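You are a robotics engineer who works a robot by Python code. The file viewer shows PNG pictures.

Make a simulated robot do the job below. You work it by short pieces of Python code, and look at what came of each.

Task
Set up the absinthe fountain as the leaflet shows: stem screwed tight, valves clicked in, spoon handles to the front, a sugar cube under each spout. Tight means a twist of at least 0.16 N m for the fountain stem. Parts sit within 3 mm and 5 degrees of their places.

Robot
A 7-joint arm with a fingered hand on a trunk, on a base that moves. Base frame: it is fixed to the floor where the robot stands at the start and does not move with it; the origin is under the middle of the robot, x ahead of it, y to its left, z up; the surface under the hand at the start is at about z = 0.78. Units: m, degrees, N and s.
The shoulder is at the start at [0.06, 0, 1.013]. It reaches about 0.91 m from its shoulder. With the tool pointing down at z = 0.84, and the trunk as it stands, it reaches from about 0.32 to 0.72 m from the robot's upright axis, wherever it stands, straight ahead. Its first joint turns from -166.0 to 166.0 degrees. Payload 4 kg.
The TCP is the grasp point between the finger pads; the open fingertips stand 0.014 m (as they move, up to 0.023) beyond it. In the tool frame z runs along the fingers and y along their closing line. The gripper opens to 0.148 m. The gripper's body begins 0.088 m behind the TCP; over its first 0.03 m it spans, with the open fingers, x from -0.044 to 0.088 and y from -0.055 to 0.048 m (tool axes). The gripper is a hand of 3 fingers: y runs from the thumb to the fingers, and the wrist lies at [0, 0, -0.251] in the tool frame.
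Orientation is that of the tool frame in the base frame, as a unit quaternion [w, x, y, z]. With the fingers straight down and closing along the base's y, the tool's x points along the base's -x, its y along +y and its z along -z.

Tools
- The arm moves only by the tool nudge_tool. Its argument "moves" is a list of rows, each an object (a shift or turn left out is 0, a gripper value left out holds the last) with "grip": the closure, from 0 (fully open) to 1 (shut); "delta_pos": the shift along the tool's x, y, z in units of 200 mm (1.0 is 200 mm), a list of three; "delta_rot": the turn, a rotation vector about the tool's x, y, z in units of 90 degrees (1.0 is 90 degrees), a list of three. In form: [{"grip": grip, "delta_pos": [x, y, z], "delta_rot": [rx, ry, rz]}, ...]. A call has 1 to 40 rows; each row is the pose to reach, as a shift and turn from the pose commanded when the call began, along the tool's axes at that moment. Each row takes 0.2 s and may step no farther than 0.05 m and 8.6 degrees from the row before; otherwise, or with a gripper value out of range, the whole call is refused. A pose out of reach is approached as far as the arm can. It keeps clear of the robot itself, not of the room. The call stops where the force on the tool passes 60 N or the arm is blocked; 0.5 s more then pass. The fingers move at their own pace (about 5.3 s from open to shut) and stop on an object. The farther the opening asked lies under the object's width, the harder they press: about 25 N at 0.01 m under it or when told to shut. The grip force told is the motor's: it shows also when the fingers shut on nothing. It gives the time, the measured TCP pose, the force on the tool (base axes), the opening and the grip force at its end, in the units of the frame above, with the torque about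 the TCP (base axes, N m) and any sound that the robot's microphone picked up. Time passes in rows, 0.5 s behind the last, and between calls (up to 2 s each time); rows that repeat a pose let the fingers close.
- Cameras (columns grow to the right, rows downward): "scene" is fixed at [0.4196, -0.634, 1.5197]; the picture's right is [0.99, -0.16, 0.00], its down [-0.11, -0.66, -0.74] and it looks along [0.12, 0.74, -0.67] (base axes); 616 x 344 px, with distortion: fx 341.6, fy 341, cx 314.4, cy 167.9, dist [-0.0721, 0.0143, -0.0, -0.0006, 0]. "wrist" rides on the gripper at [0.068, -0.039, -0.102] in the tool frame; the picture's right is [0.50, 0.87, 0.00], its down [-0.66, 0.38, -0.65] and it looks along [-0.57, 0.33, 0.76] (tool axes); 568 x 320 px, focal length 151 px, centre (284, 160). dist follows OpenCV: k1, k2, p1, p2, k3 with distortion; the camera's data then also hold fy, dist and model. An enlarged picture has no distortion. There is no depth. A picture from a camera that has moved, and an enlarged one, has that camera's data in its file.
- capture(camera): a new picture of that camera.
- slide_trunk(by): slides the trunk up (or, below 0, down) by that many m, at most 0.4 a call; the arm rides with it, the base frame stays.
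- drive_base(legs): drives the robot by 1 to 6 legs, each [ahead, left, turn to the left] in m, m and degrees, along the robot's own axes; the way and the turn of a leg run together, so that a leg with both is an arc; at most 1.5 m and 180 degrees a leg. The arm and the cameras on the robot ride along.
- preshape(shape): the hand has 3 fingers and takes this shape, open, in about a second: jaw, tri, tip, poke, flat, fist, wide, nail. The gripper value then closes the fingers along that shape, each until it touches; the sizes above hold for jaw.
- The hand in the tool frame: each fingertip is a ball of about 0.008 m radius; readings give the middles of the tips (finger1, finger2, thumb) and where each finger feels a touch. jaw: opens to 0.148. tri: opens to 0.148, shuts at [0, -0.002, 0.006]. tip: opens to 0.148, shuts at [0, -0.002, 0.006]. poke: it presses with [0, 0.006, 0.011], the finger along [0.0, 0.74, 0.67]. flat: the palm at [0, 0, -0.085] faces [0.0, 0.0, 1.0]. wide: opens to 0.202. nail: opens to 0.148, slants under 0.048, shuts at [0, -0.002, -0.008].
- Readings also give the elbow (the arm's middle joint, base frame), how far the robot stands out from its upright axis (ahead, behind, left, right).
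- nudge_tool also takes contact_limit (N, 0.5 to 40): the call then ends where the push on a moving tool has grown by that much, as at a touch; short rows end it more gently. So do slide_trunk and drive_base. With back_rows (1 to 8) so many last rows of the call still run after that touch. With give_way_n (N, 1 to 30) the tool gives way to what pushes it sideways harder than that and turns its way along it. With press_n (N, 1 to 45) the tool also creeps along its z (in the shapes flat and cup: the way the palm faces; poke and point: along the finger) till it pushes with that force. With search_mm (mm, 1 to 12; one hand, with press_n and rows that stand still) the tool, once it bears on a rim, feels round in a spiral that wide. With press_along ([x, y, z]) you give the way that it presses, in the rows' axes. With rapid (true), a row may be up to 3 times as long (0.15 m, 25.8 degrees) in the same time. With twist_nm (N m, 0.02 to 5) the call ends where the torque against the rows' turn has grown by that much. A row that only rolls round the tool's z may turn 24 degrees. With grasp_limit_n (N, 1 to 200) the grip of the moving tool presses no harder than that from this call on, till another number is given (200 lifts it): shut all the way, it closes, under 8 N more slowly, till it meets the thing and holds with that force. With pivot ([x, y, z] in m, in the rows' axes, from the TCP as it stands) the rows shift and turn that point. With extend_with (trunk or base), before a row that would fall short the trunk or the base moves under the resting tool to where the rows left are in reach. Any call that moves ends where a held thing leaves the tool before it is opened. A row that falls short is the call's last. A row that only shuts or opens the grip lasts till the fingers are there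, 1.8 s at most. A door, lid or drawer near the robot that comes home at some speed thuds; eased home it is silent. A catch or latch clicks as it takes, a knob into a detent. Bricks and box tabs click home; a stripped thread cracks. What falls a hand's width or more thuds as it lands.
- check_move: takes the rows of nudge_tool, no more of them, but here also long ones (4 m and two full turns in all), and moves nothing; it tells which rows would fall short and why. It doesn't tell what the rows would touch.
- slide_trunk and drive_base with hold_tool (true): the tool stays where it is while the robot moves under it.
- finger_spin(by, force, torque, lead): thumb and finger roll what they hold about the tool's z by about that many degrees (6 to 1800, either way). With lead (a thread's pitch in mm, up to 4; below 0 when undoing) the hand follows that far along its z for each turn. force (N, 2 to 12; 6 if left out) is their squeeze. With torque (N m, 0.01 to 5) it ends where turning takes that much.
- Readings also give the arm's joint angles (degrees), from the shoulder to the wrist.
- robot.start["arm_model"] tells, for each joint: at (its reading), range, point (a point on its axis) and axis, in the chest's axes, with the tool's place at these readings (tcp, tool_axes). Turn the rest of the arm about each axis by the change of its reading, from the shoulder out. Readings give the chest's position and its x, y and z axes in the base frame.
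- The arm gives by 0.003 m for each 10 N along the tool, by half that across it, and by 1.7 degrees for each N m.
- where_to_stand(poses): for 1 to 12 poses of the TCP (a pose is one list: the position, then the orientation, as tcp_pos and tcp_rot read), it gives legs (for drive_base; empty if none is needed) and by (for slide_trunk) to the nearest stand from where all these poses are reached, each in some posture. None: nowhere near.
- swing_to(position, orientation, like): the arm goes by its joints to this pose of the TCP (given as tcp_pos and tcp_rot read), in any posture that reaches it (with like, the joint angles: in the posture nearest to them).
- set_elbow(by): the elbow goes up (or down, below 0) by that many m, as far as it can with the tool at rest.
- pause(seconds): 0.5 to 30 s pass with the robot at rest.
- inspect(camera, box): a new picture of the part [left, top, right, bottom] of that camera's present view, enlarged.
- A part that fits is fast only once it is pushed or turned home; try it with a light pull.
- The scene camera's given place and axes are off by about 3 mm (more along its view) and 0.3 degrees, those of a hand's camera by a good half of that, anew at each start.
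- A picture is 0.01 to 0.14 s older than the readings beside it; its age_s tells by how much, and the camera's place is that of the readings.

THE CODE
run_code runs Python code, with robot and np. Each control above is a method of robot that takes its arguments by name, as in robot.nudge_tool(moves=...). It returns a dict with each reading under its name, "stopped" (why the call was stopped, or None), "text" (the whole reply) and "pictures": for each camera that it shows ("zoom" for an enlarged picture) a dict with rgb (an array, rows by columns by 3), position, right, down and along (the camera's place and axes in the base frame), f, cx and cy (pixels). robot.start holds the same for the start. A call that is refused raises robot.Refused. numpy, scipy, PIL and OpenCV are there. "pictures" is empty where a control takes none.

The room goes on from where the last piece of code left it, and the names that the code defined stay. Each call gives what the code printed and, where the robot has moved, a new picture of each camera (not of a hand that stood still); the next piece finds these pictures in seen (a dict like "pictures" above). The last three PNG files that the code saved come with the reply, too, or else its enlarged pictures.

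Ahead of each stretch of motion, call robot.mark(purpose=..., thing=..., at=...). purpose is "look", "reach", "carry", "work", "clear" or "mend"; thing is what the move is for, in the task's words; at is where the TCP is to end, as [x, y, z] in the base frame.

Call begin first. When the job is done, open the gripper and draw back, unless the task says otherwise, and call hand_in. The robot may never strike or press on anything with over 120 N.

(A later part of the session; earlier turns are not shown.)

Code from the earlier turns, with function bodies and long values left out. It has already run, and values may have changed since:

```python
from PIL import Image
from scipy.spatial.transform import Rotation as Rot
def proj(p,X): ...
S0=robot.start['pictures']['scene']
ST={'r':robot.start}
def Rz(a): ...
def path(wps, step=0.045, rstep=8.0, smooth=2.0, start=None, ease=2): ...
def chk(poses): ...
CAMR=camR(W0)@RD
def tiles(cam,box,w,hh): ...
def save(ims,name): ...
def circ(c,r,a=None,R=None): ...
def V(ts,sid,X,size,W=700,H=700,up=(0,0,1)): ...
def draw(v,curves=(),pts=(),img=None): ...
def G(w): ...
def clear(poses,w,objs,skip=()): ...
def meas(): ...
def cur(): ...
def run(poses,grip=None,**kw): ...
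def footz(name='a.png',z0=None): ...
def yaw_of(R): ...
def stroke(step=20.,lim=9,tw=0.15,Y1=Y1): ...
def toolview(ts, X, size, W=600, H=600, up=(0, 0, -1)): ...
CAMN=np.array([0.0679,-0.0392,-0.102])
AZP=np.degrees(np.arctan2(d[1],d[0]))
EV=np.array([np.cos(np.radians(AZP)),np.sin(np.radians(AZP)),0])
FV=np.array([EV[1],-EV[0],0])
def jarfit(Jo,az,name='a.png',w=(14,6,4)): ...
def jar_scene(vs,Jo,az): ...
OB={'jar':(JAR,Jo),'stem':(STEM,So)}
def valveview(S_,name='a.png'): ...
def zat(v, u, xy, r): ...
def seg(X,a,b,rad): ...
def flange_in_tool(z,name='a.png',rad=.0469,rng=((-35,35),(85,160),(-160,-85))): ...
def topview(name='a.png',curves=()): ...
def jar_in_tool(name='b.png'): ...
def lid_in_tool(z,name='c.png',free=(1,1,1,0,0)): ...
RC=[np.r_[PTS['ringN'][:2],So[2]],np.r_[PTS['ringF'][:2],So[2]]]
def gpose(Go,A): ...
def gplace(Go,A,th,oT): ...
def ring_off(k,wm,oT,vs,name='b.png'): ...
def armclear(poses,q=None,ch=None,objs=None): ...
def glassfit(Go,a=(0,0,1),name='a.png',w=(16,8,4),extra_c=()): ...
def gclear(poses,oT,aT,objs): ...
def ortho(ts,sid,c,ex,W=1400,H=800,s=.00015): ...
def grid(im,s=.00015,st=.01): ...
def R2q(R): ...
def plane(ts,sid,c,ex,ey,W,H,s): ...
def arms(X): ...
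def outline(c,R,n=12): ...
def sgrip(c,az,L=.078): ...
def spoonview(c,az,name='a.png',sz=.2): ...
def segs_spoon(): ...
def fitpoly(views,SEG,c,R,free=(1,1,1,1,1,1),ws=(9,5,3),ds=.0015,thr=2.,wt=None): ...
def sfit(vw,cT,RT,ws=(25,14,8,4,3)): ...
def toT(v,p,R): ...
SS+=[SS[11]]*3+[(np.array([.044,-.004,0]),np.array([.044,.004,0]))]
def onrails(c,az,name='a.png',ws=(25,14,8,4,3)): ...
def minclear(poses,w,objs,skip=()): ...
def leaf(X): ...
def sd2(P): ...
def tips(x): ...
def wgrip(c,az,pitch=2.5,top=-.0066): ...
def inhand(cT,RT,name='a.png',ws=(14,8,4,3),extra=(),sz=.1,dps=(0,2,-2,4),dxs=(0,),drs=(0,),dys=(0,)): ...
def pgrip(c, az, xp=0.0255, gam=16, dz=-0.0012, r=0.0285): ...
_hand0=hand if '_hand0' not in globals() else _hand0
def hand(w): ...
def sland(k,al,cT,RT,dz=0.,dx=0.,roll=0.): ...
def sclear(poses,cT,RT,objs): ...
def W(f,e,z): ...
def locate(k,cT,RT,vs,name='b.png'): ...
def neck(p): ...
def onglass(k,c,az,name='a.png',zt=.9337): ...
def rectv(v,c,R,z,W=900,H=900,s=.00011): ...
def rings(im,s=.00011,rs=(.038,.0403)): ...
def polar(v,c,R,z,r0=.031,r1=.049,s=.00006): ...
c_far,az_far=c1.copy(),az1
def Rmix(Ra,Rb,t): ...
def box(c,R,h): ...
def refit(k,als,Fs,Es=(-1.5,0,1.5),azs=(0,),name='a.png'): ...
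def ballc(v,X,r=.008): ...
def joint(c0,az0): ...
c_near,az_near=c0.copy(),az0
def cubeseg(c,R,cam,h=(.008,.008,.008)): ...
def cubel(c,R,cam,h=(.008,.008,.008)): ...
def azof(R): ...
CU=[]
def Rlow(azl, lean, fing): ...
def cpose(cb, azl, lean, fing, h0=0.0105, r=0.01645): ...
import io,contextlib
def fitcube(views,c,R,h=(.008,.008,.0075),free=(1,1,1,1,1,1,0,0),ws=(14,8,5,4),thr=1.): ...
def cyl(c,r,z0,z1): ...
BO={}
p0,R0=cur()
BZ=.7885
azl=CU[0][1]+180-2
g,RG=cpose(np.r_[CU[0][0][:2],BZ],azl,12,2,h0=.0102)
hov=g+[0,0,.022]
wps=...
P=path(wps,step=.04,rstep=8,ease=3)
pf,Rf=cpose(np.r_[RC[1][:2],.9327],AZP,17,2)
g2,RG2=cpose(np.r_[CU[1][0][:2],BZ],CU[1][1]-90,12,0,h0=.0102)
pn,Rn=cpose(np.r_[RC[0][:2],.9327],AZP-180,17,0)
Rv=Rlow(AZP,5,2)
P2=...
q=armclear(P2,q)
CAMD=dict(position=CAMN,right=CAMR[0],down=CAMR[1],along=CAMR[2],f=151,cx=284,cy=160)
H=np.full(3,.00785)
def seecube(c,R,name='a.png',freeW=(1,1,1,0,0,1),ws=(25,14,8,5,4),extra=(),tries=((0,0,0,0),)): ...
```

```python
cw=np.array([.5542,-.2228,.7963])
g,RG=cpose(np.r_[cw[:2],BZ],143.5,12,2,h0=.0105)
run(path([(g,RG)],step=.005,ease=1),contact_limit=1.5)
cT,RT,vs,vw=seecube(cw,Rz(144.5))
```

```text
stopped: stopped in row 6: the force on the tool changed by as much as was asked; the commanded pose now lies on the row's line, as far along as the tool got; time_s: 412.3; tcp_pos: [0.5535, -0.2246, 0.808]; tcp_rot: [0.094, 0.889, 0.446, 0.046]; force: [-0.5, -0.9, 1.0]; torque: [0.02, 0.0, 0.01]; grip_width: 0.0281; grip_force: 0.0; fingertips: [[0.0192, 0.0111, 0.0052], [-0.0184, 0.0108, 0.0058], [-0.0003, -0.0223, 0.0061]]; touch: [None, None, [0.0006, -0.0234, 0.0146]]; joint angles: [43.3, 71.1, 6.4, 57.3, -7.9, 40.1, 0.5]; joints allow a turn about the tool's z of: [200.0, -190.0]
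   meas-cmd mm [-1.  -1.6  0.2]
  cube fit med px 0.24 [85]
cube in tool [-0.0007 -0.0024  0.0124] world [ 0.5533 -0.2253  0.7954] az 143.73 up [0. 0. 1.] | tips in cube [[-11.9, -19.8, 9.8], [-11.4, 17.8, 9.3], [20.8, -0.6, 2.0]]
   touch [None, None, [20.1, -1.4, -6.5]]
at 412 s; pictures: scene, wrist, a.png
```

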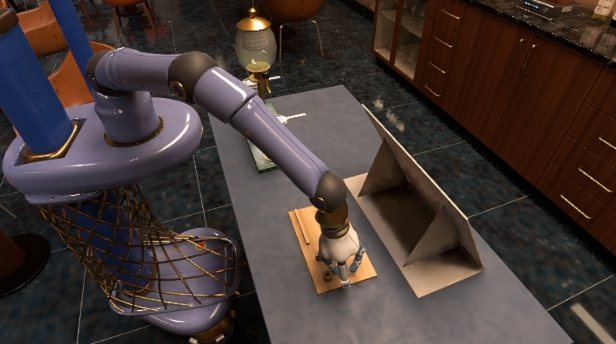

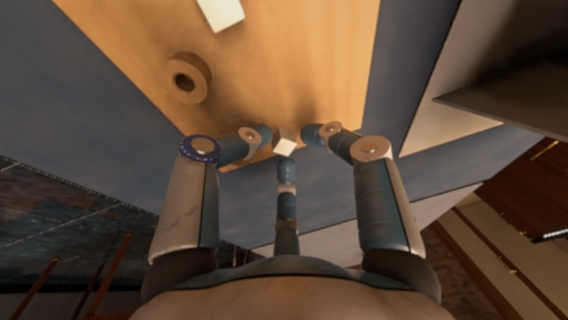

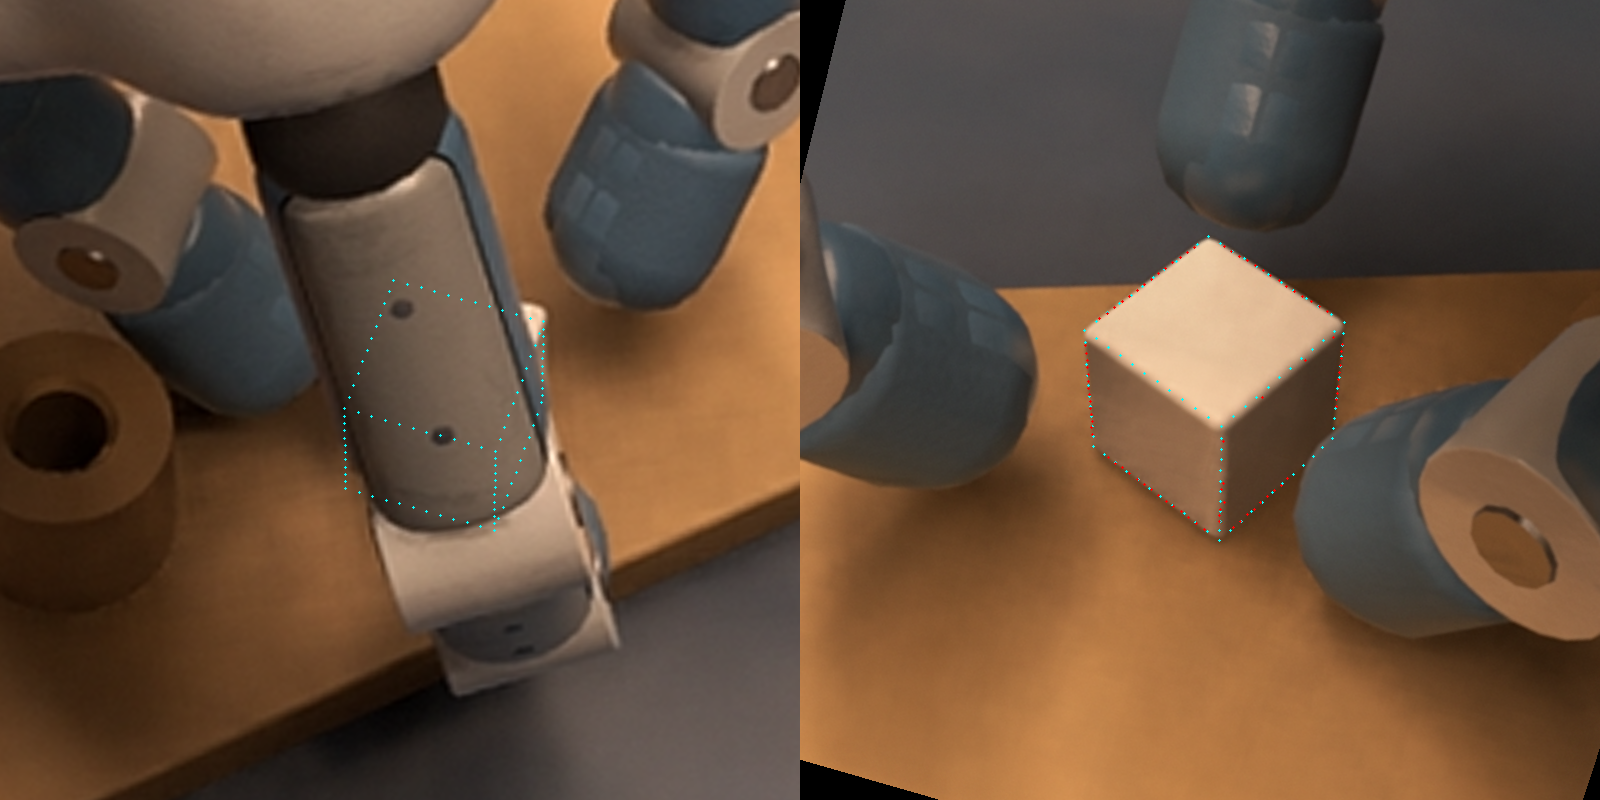

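```python
p0,R0=cur();cw=p0+meas()[1]@cT
run([[p0-[0,0,.0002],R0,G(.011)],[p0-[0,0,.0004],R0],[p0-[0,0,.0007],R0]]+[[p0-[0,0,.0007],R0]]*3,grasp_limit_n=3)
TR=[(x,y,0,a) for x,y in((0,0),(1.5,0),(-1.5,0),(0,1.5),(0,-1.5)) for a in(0,-8,8)]
cT,RT,vs,vw=seecube(cw,Rz(143.7),tries=TR,ws=(14,8,5,4))
```

```text
stopped: None; time_s: 414.0; tcp_pos: [0.5537, -0.2247, 0.8076]; tcp_rot: [0.094, 0.889, 0.446, 0.046]; force: [-0.1, 0.0, 0.7]; mean force: [0.02, 0.18, 0.38]; torque: [-0.03, 0.01, -0.03]; grip_width: 0.0195; grip_force: 2.7; fingertips: [[0.0136, 0.0082, 0.0048], [-0.0155, 0.0088, 0.0051], [0.0001, -0.0174, 0.0049]]; touch: [[0.0073, 0.0066, 0.0045], [-0.0098, 0.0056, 0.0046], [0.0006, -0.0101, 0.0065]]; joint angles: [43.3, 71.1, 6.4, 57.3, -7.9, 40.1, 0.5]; joints allow a turn about the tool's z of: [200.0, -190.0]
   meas-cmd mm [ 0.2 -0.1  0.3]
  cube fit med px 1.13 [75]
cube in tool [-0.0006 -0.003   0.0112] world [ 0.5527 -0.2248  0.7958] az 143.87 up [0. 0. 1.] | tips in cube [[-9.7, -14.2, 8.6], [-10.1, 14.9, 8.5], [15.4, -0.9, 3.2]]
   touch [[-8.0, -7.9, 8.6], [-6.9, 9.2, 8.3], [7.9, -1.3, 3.2]]
at 414 s; pictures: scene, wrist, a.png
```

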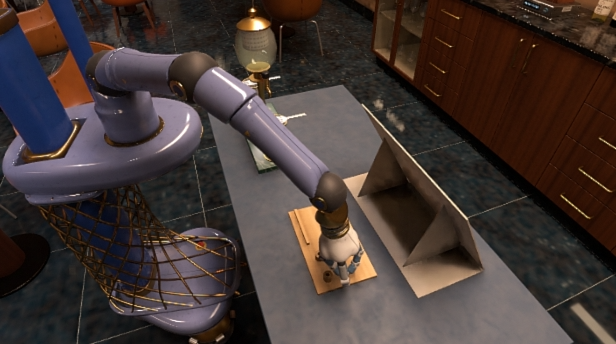

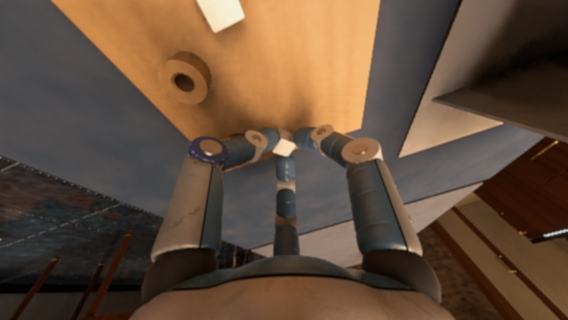

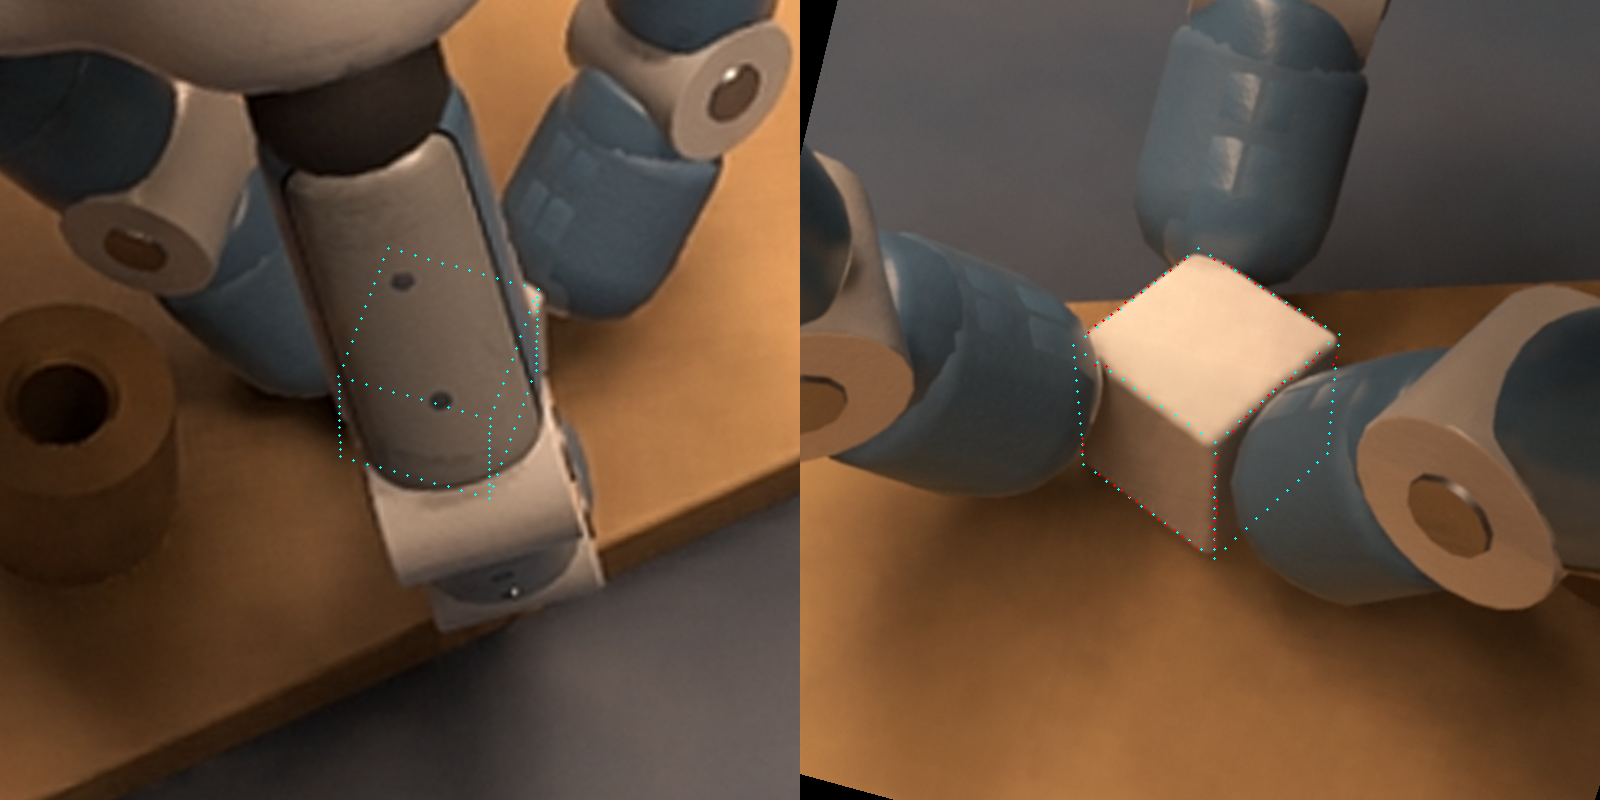

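```python
p0,R0=cur()
robot.mark(purpose='carry',thing='sugar cube',at=pf.tolist())
run(path([(p0+[0,0,.016],R0)],step=.006,ease=2))
p1=cur()[0];Rm=meas()[1]
cT,RT,vs,vw=seecube(p1+Rm@cT,Rm@RT,freeW=(1,)*6,tries=TR,ws=(14,8,5,4))
```

```text
stopped: None; time_s: 415.3; tcp_pos: [0.5545, -0.2226, 0.8238]; tcp_rot: [0.094, 0.889, 0.446, 0.046]; force: [-0.1, 0.5, 1.6]; torque: [-0.03, -0.01, 0.01]; grip_width: 0.0195; grip_force: 3.0; fingertips: [[0.0136, 0.0082, 0.0048], [-0.0155, 0.0088, 0.0051], [0.0001, -0.0174, 0.0049]]; touch: [[0.0066, 0.006, 0.0053], [-0.0091, 0.0062, 0.0052], [0.0002, -0.0098, 0.0071]]; joint angles: [43.4, 68.9, 6.4, 58.7, -7.7, 40.8, 0.6]; joints allow a turn about the tool's z of: [200.0, -190.0]
   meas-cmd mm [1.  2.  0.4]
  cube fit med px 0.74 [86]
cube in tool [-0.0004 -0.0029  0.011 ] world [ 0.5531 -0.2241  0.8121] az 144.54 up [-0.0256  0.0702  0.9972] | tips in cube [[-10.4, -13.4, 8.3], [-10.4, 15.7, 6.9], [15.2, -0.6, 3.9]]
   touch [[-8.1, -6.5, 7.2], [-8.0, 9.2, 6.7], [7.4, -0.6, 2.8]]
at 415 s; pictures: scene, wrist, a.png
```

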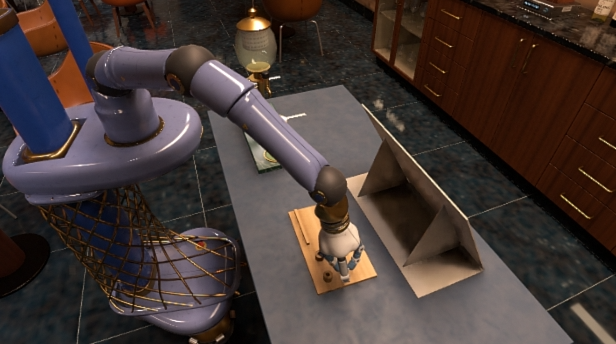

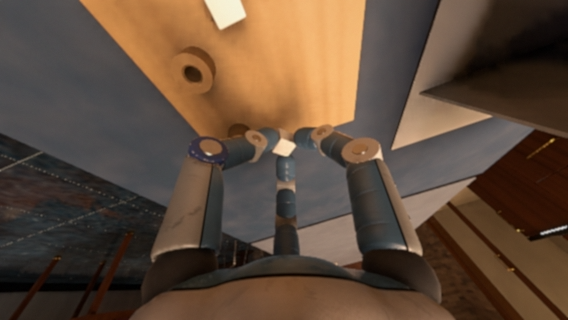

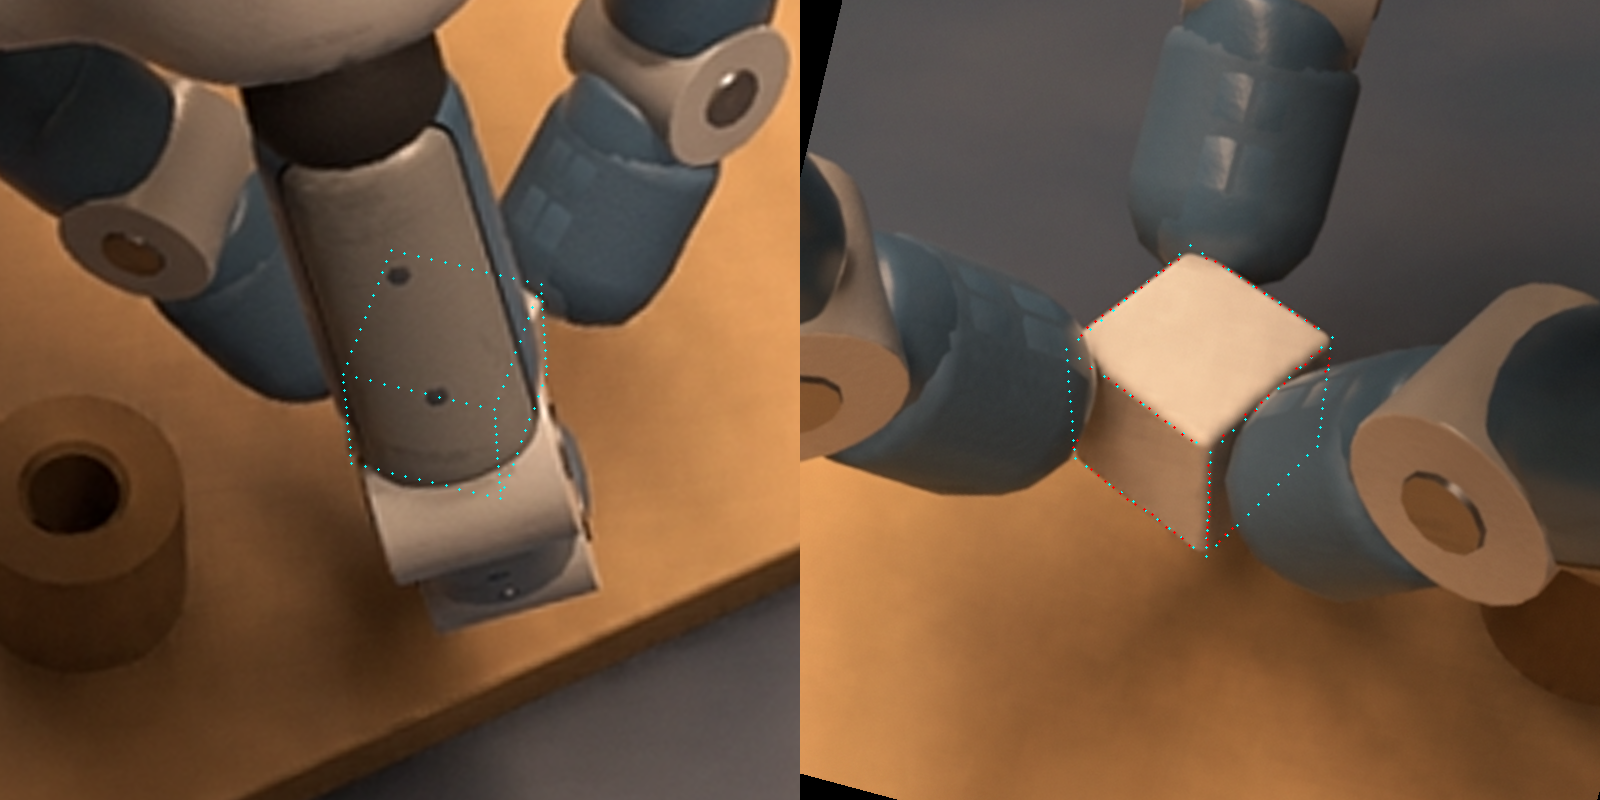

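```python
def cland(k,cT,RT,lean=17,dz=0.,off=(0,0)):
    azl=AZP if k else AZP-180;R=Rlow(azl,lean,2 if k else 0)
    for _ in range(3):
        Rw=R@RT;up=Rw[:,2];ax=np.cross(up,[0,0,1.]);Q=Rot.from_rotvec(ax/np.linalg.norm(ax)*np.arccos(up[2])).as_matrix()@Rw
        e=(azof(Q)-azl+45)%90-45;R=R@Rz(e)
    Rw=R@RT;zc=.008*np.abs(Rw[2]).sum()
    c=np.r_[RC[k][:2],.9327+zc+dz]+off[0]*FV+off[1]*EV+.006*np.r_[Rw[:2,2],0]
    return c-R@cT,R
pf,Rf=cland(1,cT,RT,off=(-.0004,-.0007));print(pf,(Rf@RT)[:,2])
p0,R0=cur();Rv=Rlow(AZP,6,2);hv=pf+.018*EV+[0,0,.012]
P=path([(p0+[0,0.005,.05],R0),(W(.11,-.27,1.0),Rv),(W(.165,-.11,1.05),Rv),(W(.165,.09,1.05),Rv),(W(.09,.2,1.005),Rf),(pf+.07*EV+[0,0,.022],Rf),(hv,Rf)],step=.04,rstep=6,ease=3)
chk(P);clear(P,.0195,OB);armclear(P);clear([[pf,Rf]]*2,[.0195,.032],OB)
```

```text
[0.378  0.5093 0.9534] [0.0055 0.1525 0.9883]
31 every row is in reach
fingertips at the last pose, as now bent (base frame): [[0.388, 0.521, 0.964], [0.36, 0.515, 0.963], [0.37, 0.542, 0.956]]
  clearance jar (0.0504, 19, 'dist1')
  clearance valveF (0.0231, 30, 'edge')
  clearance arms (0.0245, 30, 'palm')
  clearance g2 (0.0148, 30, 'tip2')
  clearance leaf (0.0465, 12, 'dist0')
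  clearance spF (0.0217, 30, 'tip1')
  clearance blF (0.0184, 30, 'tip2')
  arm clearance (0.076, 19, 'lid') end q [-58.  39.  -8.  92.  -9.  60. 136.] 0.0
  clearance valveF (0.0067, 1, 'palm')
  clearance arms (0.0059, 1, 'edge')
  clearance g2 (0.001, 1, 'tip2')
  clearance spF (0.0063, 0, 'tip2')
  clearance blF (0.0005, 1, 'tip2')
at 415 s; pictures: scene, wrist
```

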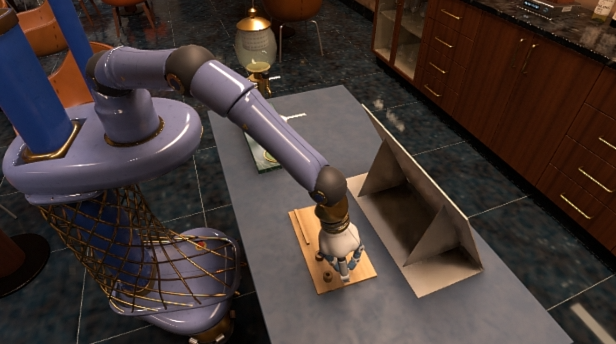

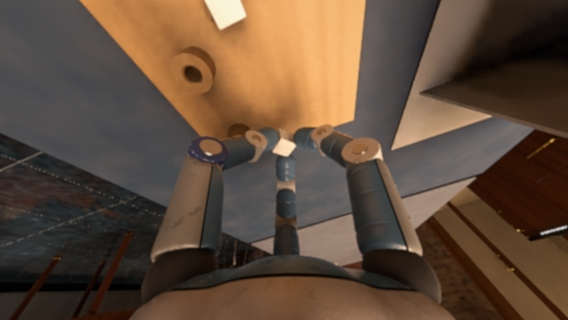

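```python
robot.mark(purpose='carry',thing='sugar cube',at=pf.tolist())
run(P)
p1=cur()[0];Rm=meas()[1]
cT,RT,vs,vw=seecube(p1+Rm@cT,Rm@RT,freeW=(1,)*6,tries=TR,ws=(14,8,5,4))
def seespoon(k,name='b.png'):
    p0,R0=cur();Rm=meas()[1];c=(c_near,c_far)[k];az=(12.1,12.6)[k];sT=Rm.T@(c-p0);SR=Rm.T@Rz(az)
    U=proj(CAMD,np.r_[outline(sT,SR),sT+(circ(np.zeros(3),.045))@Rm]);b=[int(U[:,0].min()-8),int(max(0,U[:,1].min()-8)),int(U[:,0].max()+8),int(U[:,1].max()+8)]
    wm=tiles('wrist',b,92,52);vw=toolview(wm,sT+.03*SR[:,0],.11,1500,900,up=SR[:,1]*(-1 if k else 1));best=None
    with contextlib.redirect_stdout(io.StringIO()):
        for d in[(0,0),(1.5,0),(-1.5,0),(0,1.5),(0,-1.5)]:
            o=fitpoly([vw],SS,sT+SR@np.r_[d,0]*1e-3,SR,free=(1,1,1,0,0,1),ws=(14,8,4,3),thr=1.5)
            if best is None or len(o[2][0])>len(best[2][0]): best=o
    sT,SR,E=fitpoly([vw],SS,best[0],best[1],free=(1,1,1,0,0,1),ws=(4,3),thr=1.5)
    print('spoon by wrist - known (mm)',((p0+Rm@sT-c)*1e3).round(1),'az',round(azof(Rm@SR),2))
    save([draw(vw,[outline(sT,SR),sT+circ(np.array([0,0,-.002]),.0395)@SR.T],E[0])],name);return sT,SR,vw,wm
sT,SR,vsp,wm=seespoon(1)
print('cube - spoon',((cT-sT)@SR*1e3).round(1))
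Image.fromarray(polar(vsp,sT,SR,-.002)).save('c.png')
```

```text
stopped: None; time_s: 422.0; tcp_pos: [0.3718, 0.5273, 0.9673]; tcp_rot: [0.145, 0.985, 0.094, 0.016]; force: [-0.7, 0.3, -0.8]; torque: [0.0, 0.01, -0.01]; grip_width: 0.0194; grip_force: 3.2; fingertips: [[0.014, 0.0087, 0.0055], [-0.0155, 0.0088, 0.0051], [0.0001, -0.0174, 0.0049]]; touch: [[0.0085, 0.0071, 0.0051], [-0.0085, 0.0075, 0.0046], [0.0005, -0.0102, 0.0069]]; joint angles: [-57.7, 38.4, -7.7, 92.8, -9.3, 60.2, 136.0]; joints allow a turn about the tool's z of: [90.0, -340.0]
   meas-cmd mm [-2.5  0.3  1.9]
  cube fit med px 0.85 [79]
cube in tool [-0.0003 -0.0031  0.0109] world [0.3735 0.5268 0.9546] az 102.05 up [0.0121 0.1322 0.9911] | tips in cube [[-11.0, -13.8, 7.8], [-10.5, 15.7, 7.0], [15.1, -0.5, 3.6]]
   touch [[-9.3, -8.3, 7.8], [-9.2, 8.7, 7.6], [7.6, -0.8, 2.8]]
  fit med px 0.62 [316] of 484
spoon by wrist - known (mm) [ 1.5 -0.1 -1.1] az 12.41
cube - spoon [-1.3 20.2 23. ]
at 422 s; pictures: scene, wrist, a.png, b.png, c.png
```

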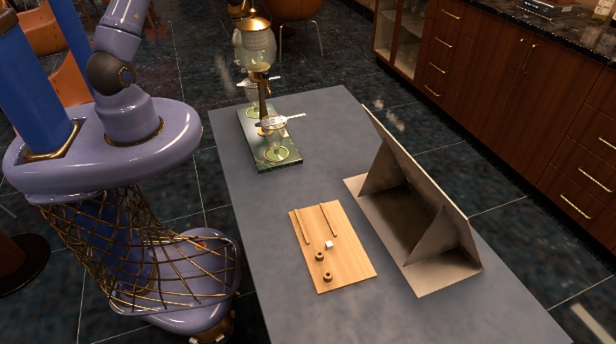

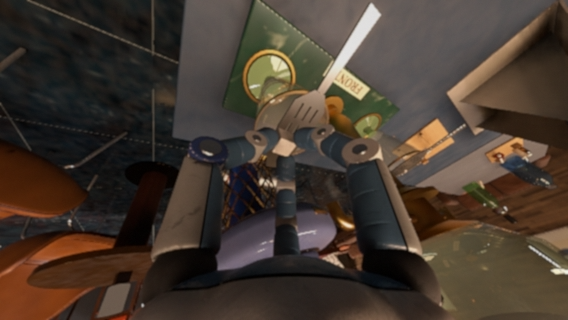

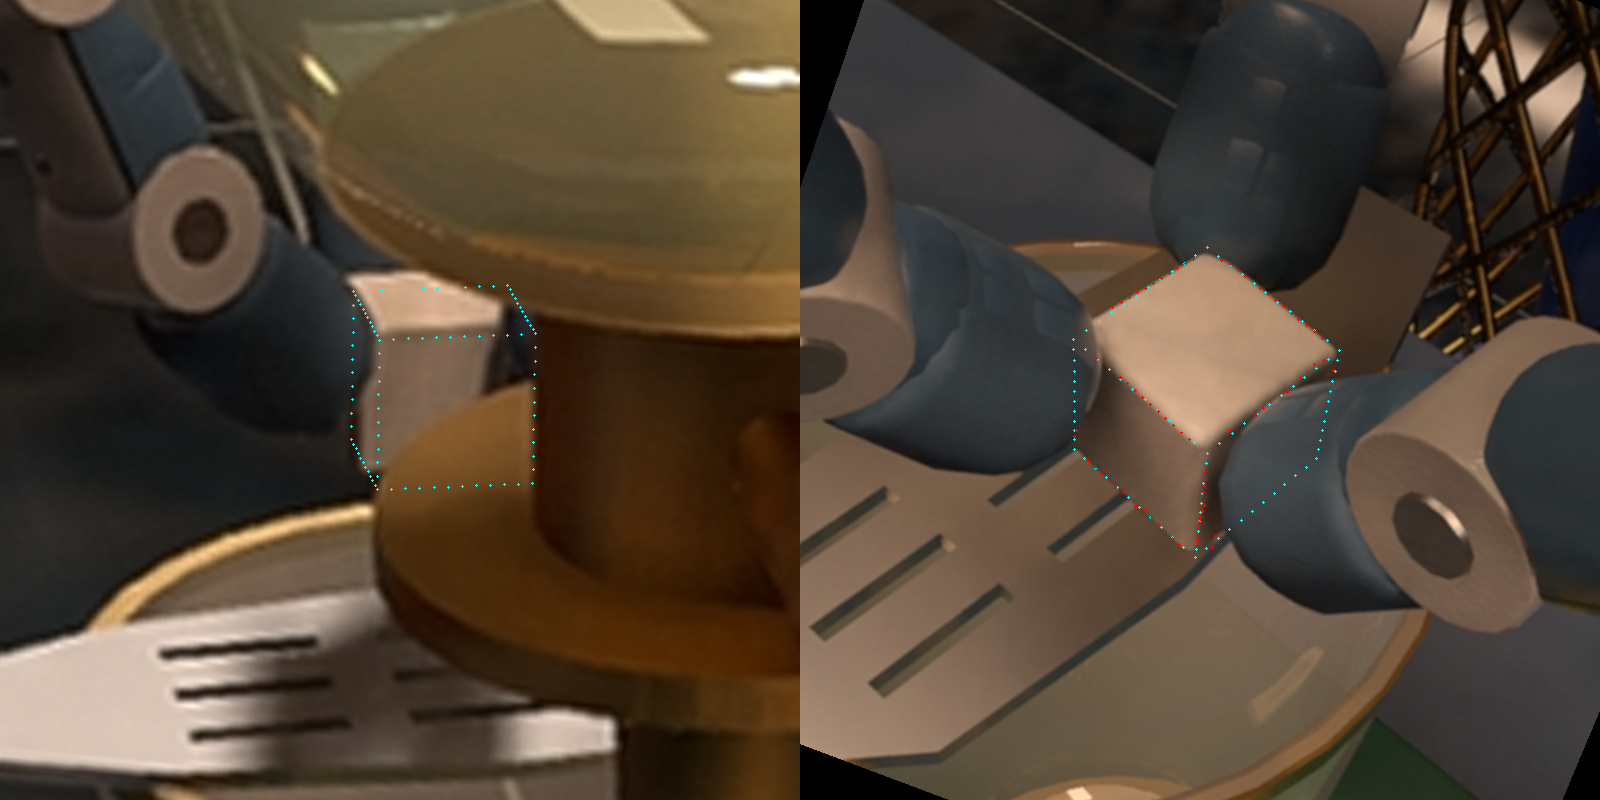

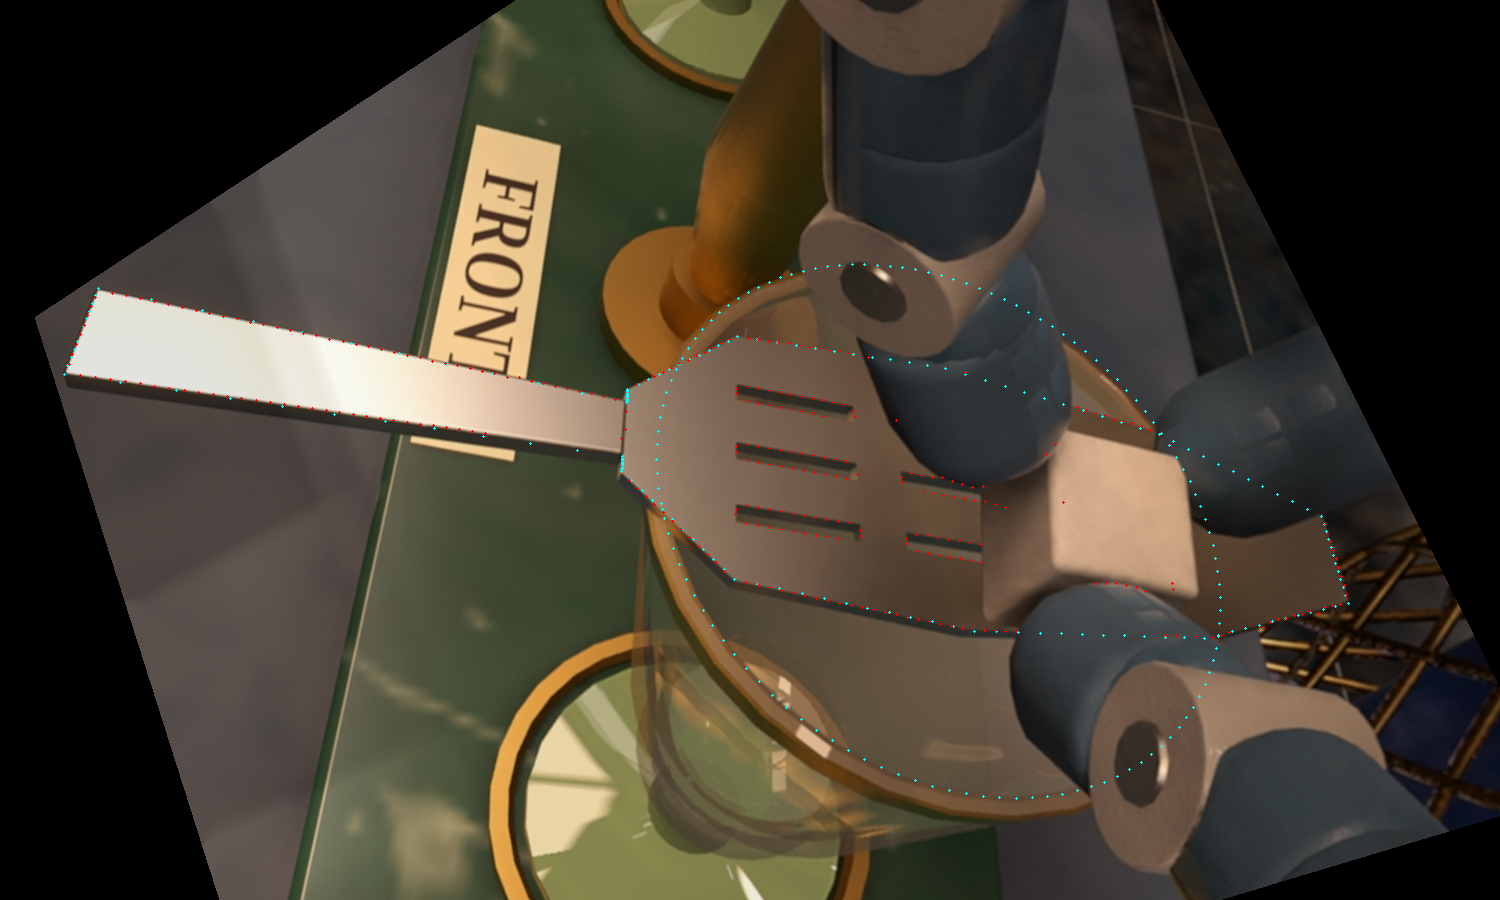

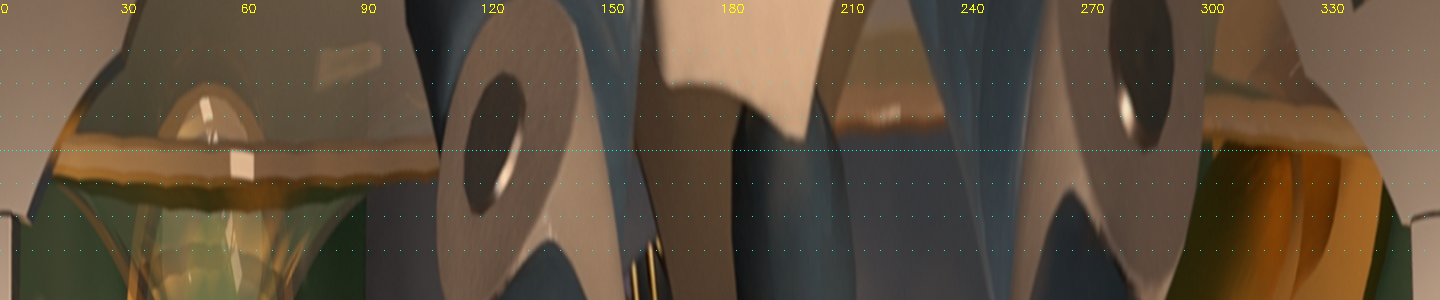

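```python
p0,R0=cur();Rm=meas()[1]
d=Rm@(sT+SR@[.0004,.0016,.0105]-cT);p1=p0+d;print(d)
P=path([(p1+[0,0,.005],R0),(p1,R0)],step=.005,ease=2)
run(P,contact_limit=1.2)
p1=cur()[0];Rm=meas()[1]
cT,RT,vs,vw=seecube(p1+Rm@cT,Rm@RT,freeW=(1,)*6,ws=(8,5,4))
sT,SR,vsp,wm=seespoon(1)
print('cube - spoon',((cT-sT)@SR*1e3).round(1),'tips',((np.array(ST['r']['fingertips'])-sT)@SR*1e3).round(1).tolist())
```

```text
[ 0.0056 -0.0178 -0.0125]
stopped: None; time_s: 424.0; tcp_pos: [0.3794, 0.5083, 0.9534]; tcp_rot: [0.146, 0.985, 0.093, 0.017]; force: [0.1, 0.1, -0.3]; torque: [0.0, 0.03, -0.04]; grip_width: 0.0195; grip_force: 3.2; fingertips: [[0.0138, 0.0085, 0.0056], [-0.0155, 0.0088, 0.0051], [-0.0009, -0.0161, 0.0046]]; touch: [[0.007, 0.0067, 0.0041], [-0.0086, 0.0073, 0.0057], [-0.0006, -0.0102, 0.006]]; joint angles: [-56.4, 38.5, -8.3, 95.7, -9.6, 56.9, 134.8]; joints allow a turn about the tool's z of: [90.0, -340.0]
   meas-cmd mm [ 0.1 -1.   0. ]
  cube fit med px 0.57 [84]
cube in tool [-0.0006 -0.0026  0.0112] world [0.379  0.5081 0.9419] az 102.1 up [0.0114 0.1473 0.989 ] | tips in cube [[-10.4, -13.9, 7.9], [-10.0, 15.4, 7.1], [14.4, 0.1, 4.5]]
   touch [[-8.3, -7.1, 8.8], [-8.7, 8.5, 6.6], [8.3, -0.0, 4.0]]
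  fit med px 0.55 [267] of 484
spoon by wrist - known (mm) [0.6 0.6 0.4] az 12.43
cube - spoon [ 0.8 -0.1  8.8] tips [[14.9, -9.5, 17.5], [-14.4, -8.8, 17.8], [0.9, 14.7, 11.2]]
at 424 s; pictures: scene, wrist, a.png, b.png
```

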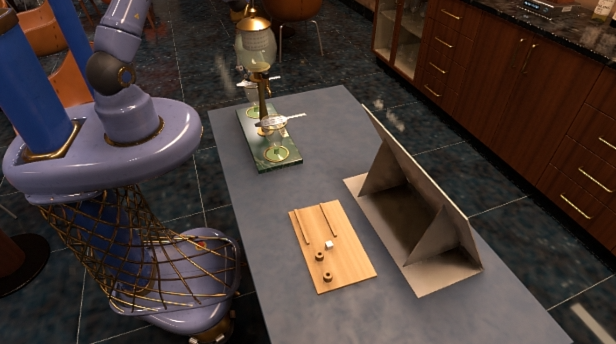

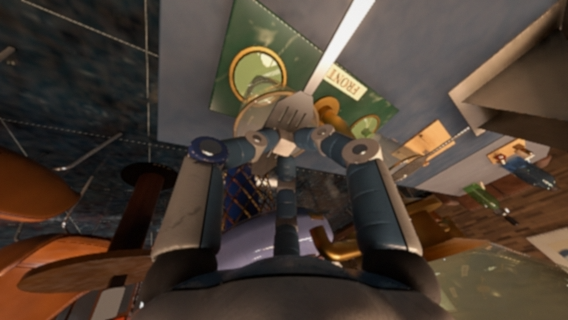

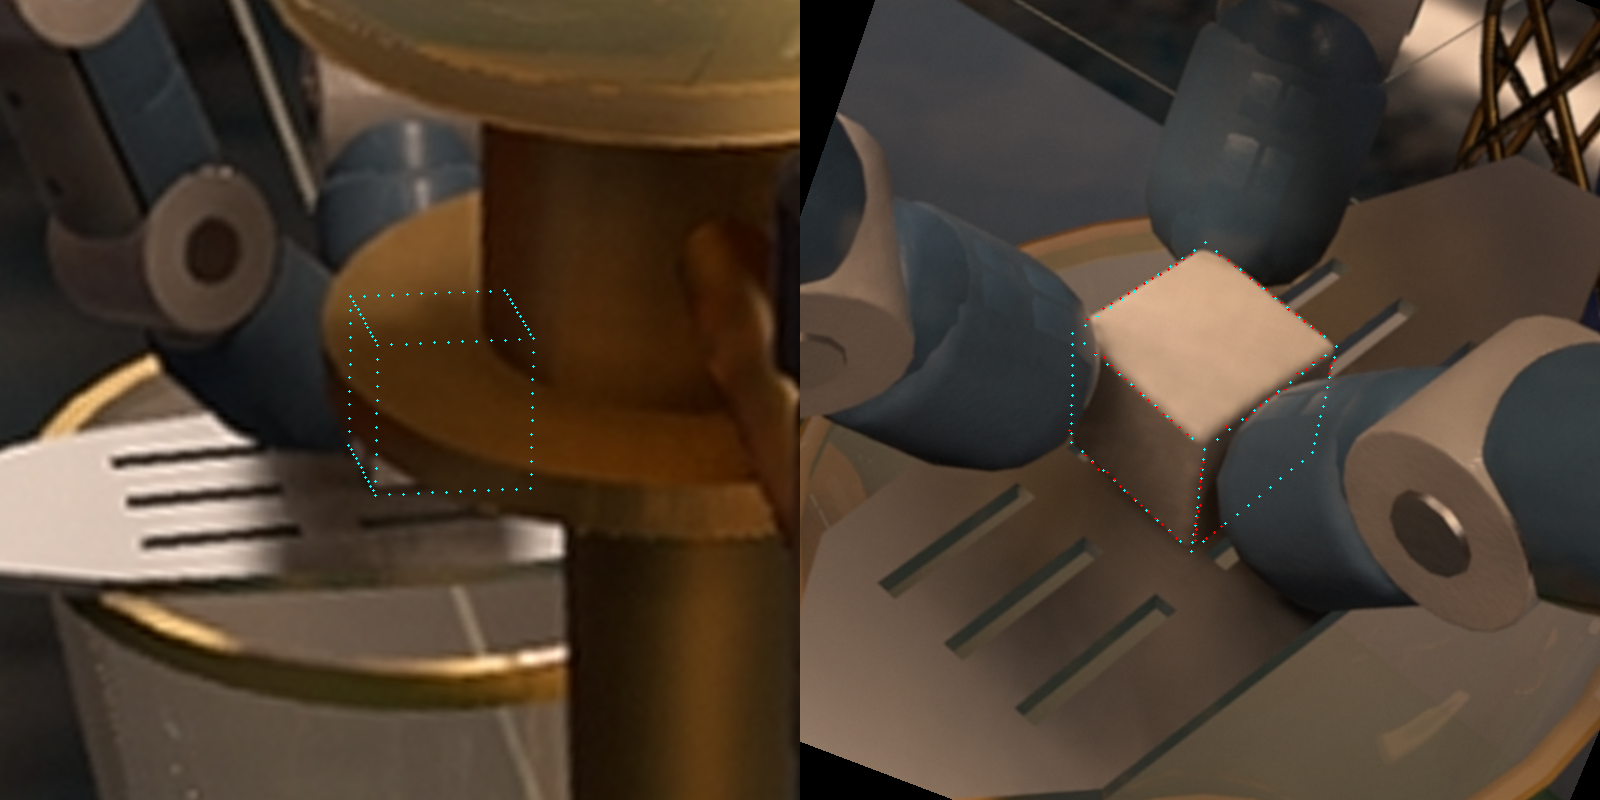

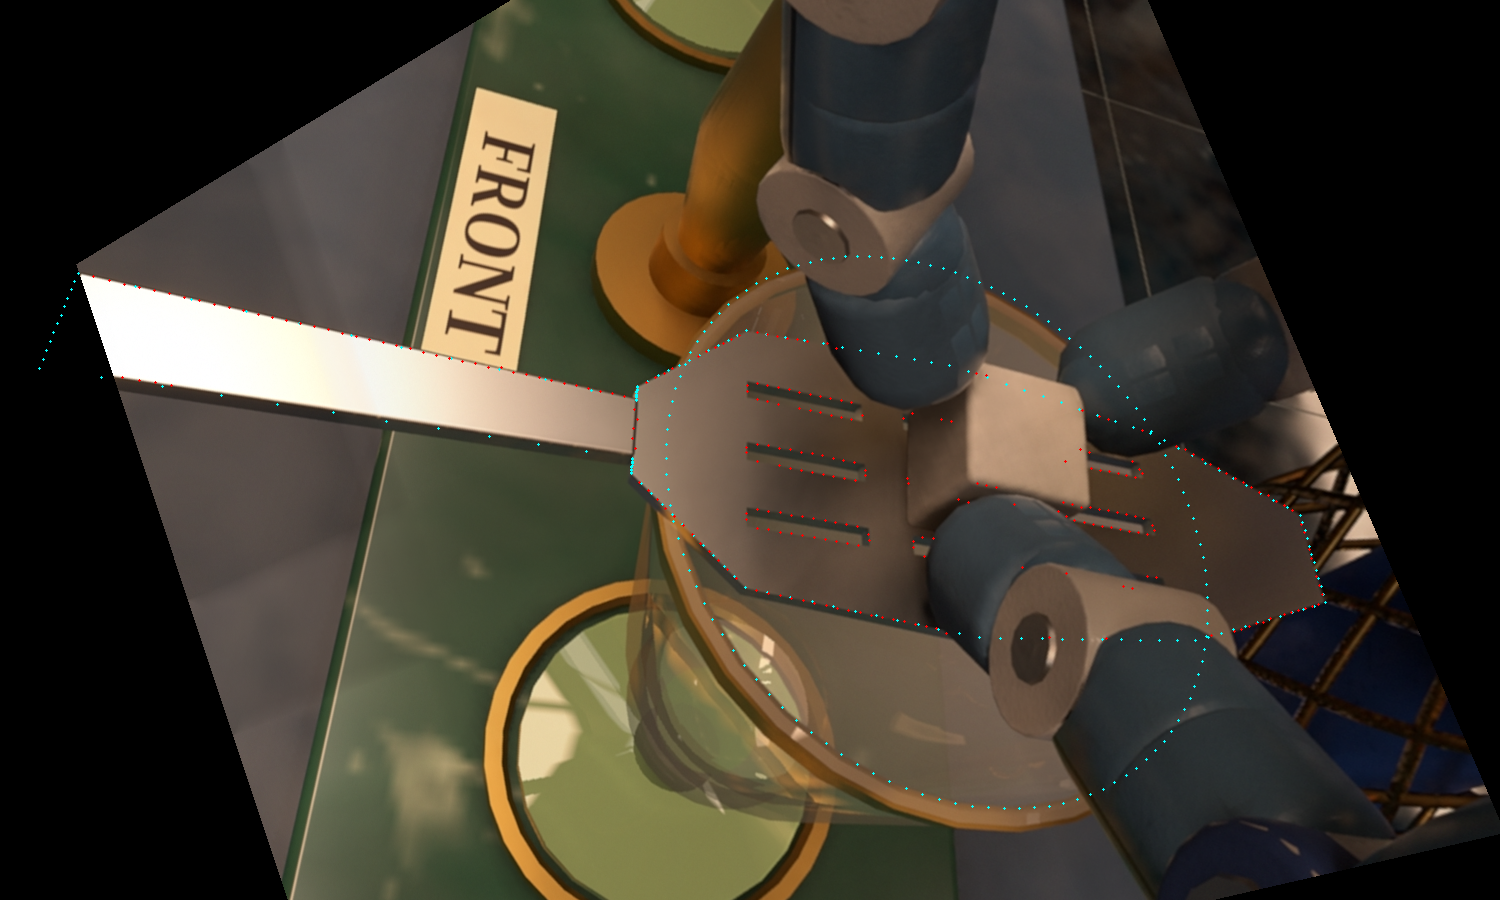

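```python
p0,R0=cur();p1=p0+.0011*EV-.0005*FV+[0,0,.0001]
run([[p1,R0],[p1,R0]])
robot.mark(purpose='clear',thing='sugar cube',at=(p1+[0,0,.0014]).tolist())
run([[p1+[0,0,.0003],R0,G(.029)],[p1+[0,0,.001],R0],[p1+[0,0,.0015],R0]])
p1=cur()[0];Rm=meas()[1]
sT,SR,vsp,wm=seespoon(1)
cT,RT,vs,vw=seecube(p1+Rm@(sT+SR@[.0004,.0007,.008]),Rz(AZP),tries=TR,ws=(14,8,5,4))
print('cube - spoon',((cT-sT)@SR*1e3).round(1),'tips',((np.array(ST['r']['fingertips'])-sT)@SR*1e3).round(1).tolist())
def onsp(cT,sT,SR):
    a=(CAMN-sT)@SR;b=(cT-sT)@SR;return ((a+(b-a)*(a[2]-.0079)/(a[2]-b[2]))*1e3).round(2)
print('resting on the blade',onsp(cT,sT,SR))
```

```text
stopped: None; time_s: 424.6; tcp_pos: [0.379, 0.5108, 0.9532]; tcp_rot: [0.146, 0.985, 0.093, 0.017]; force: [-0.2, -0.5, -0.1]; torque: [0.02, 0.0, 0.01]; grip_width: 0.0191; grip_force: 2.8; fingertips: [[0.0131, 0.0084, 0.0051], [-0.0155, 0.0088, 0.0051], [-0.0009, -0.0161, 0.0046]]; touch: [[0.0071, 0.0069, 0.005], [-0.0094, 0.0054, 0.0053], [0.0006, -0.0101, 0.006]]; joint angles: [-56.5, 38.6, -8.3, 95.5, -9.6, 56.9, 135.0]; joints allow a turn about the tool's z of: [90.0, -340.0]
   meas-cmd mm [ 0.4  0.8 -0.3]
stopped: None; time_s: 426.3; tcp_pos: [0.3794, 0.5097, 0.955]; tcp_rot: [0.145, 0.985, 0.095, 0.016]; force: [-0.5, -0.3, -0.2]; torque: [-0.01, 0.06, -0.02]; grip_width: 0.0297; grip_force: 0.0; fingertips: [[0.0192, 0.0113, 0.0056], [-0.0194, 0.0108, 0.0064], [0.0005, -0.0226, 0.0052]]; joint angles: [-56.4, 38.3, -8.3, 95.5, -9.6, 57.2, 134.8]; joints allow a turn about the tool's z of: [90.0, -340.0]
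   meas-cmd mm [ 0.8 -0.3  0. ]
  fit med px 0.46 [301] of 484
spoon by wrist - known (mm) [0.4 0.5 0.5] az 12.71
  cube fit med px 1.04 [100]
cube in tool [-0.0012 -0.0031  0.0155] world [0.378  0.5082 0.9393] az 101.07 up [-0.  0.  1.] | tips in cube [[-10.9, -20.4, 13.7], [-10.7, 18.2, 12.6], [21.7, -1.7, 4.2]]
cube - spoon [0.1 0.2 6.1] tips [[20.1, -11.3, 19.8], [-18.4, -9.9, 18.7], [2.4, 21.8, 10.3]]
resting on the blade [1.34 1.36 7.9 ]
at 426 s; pictures: scene, wrist, b.png, a.png
```

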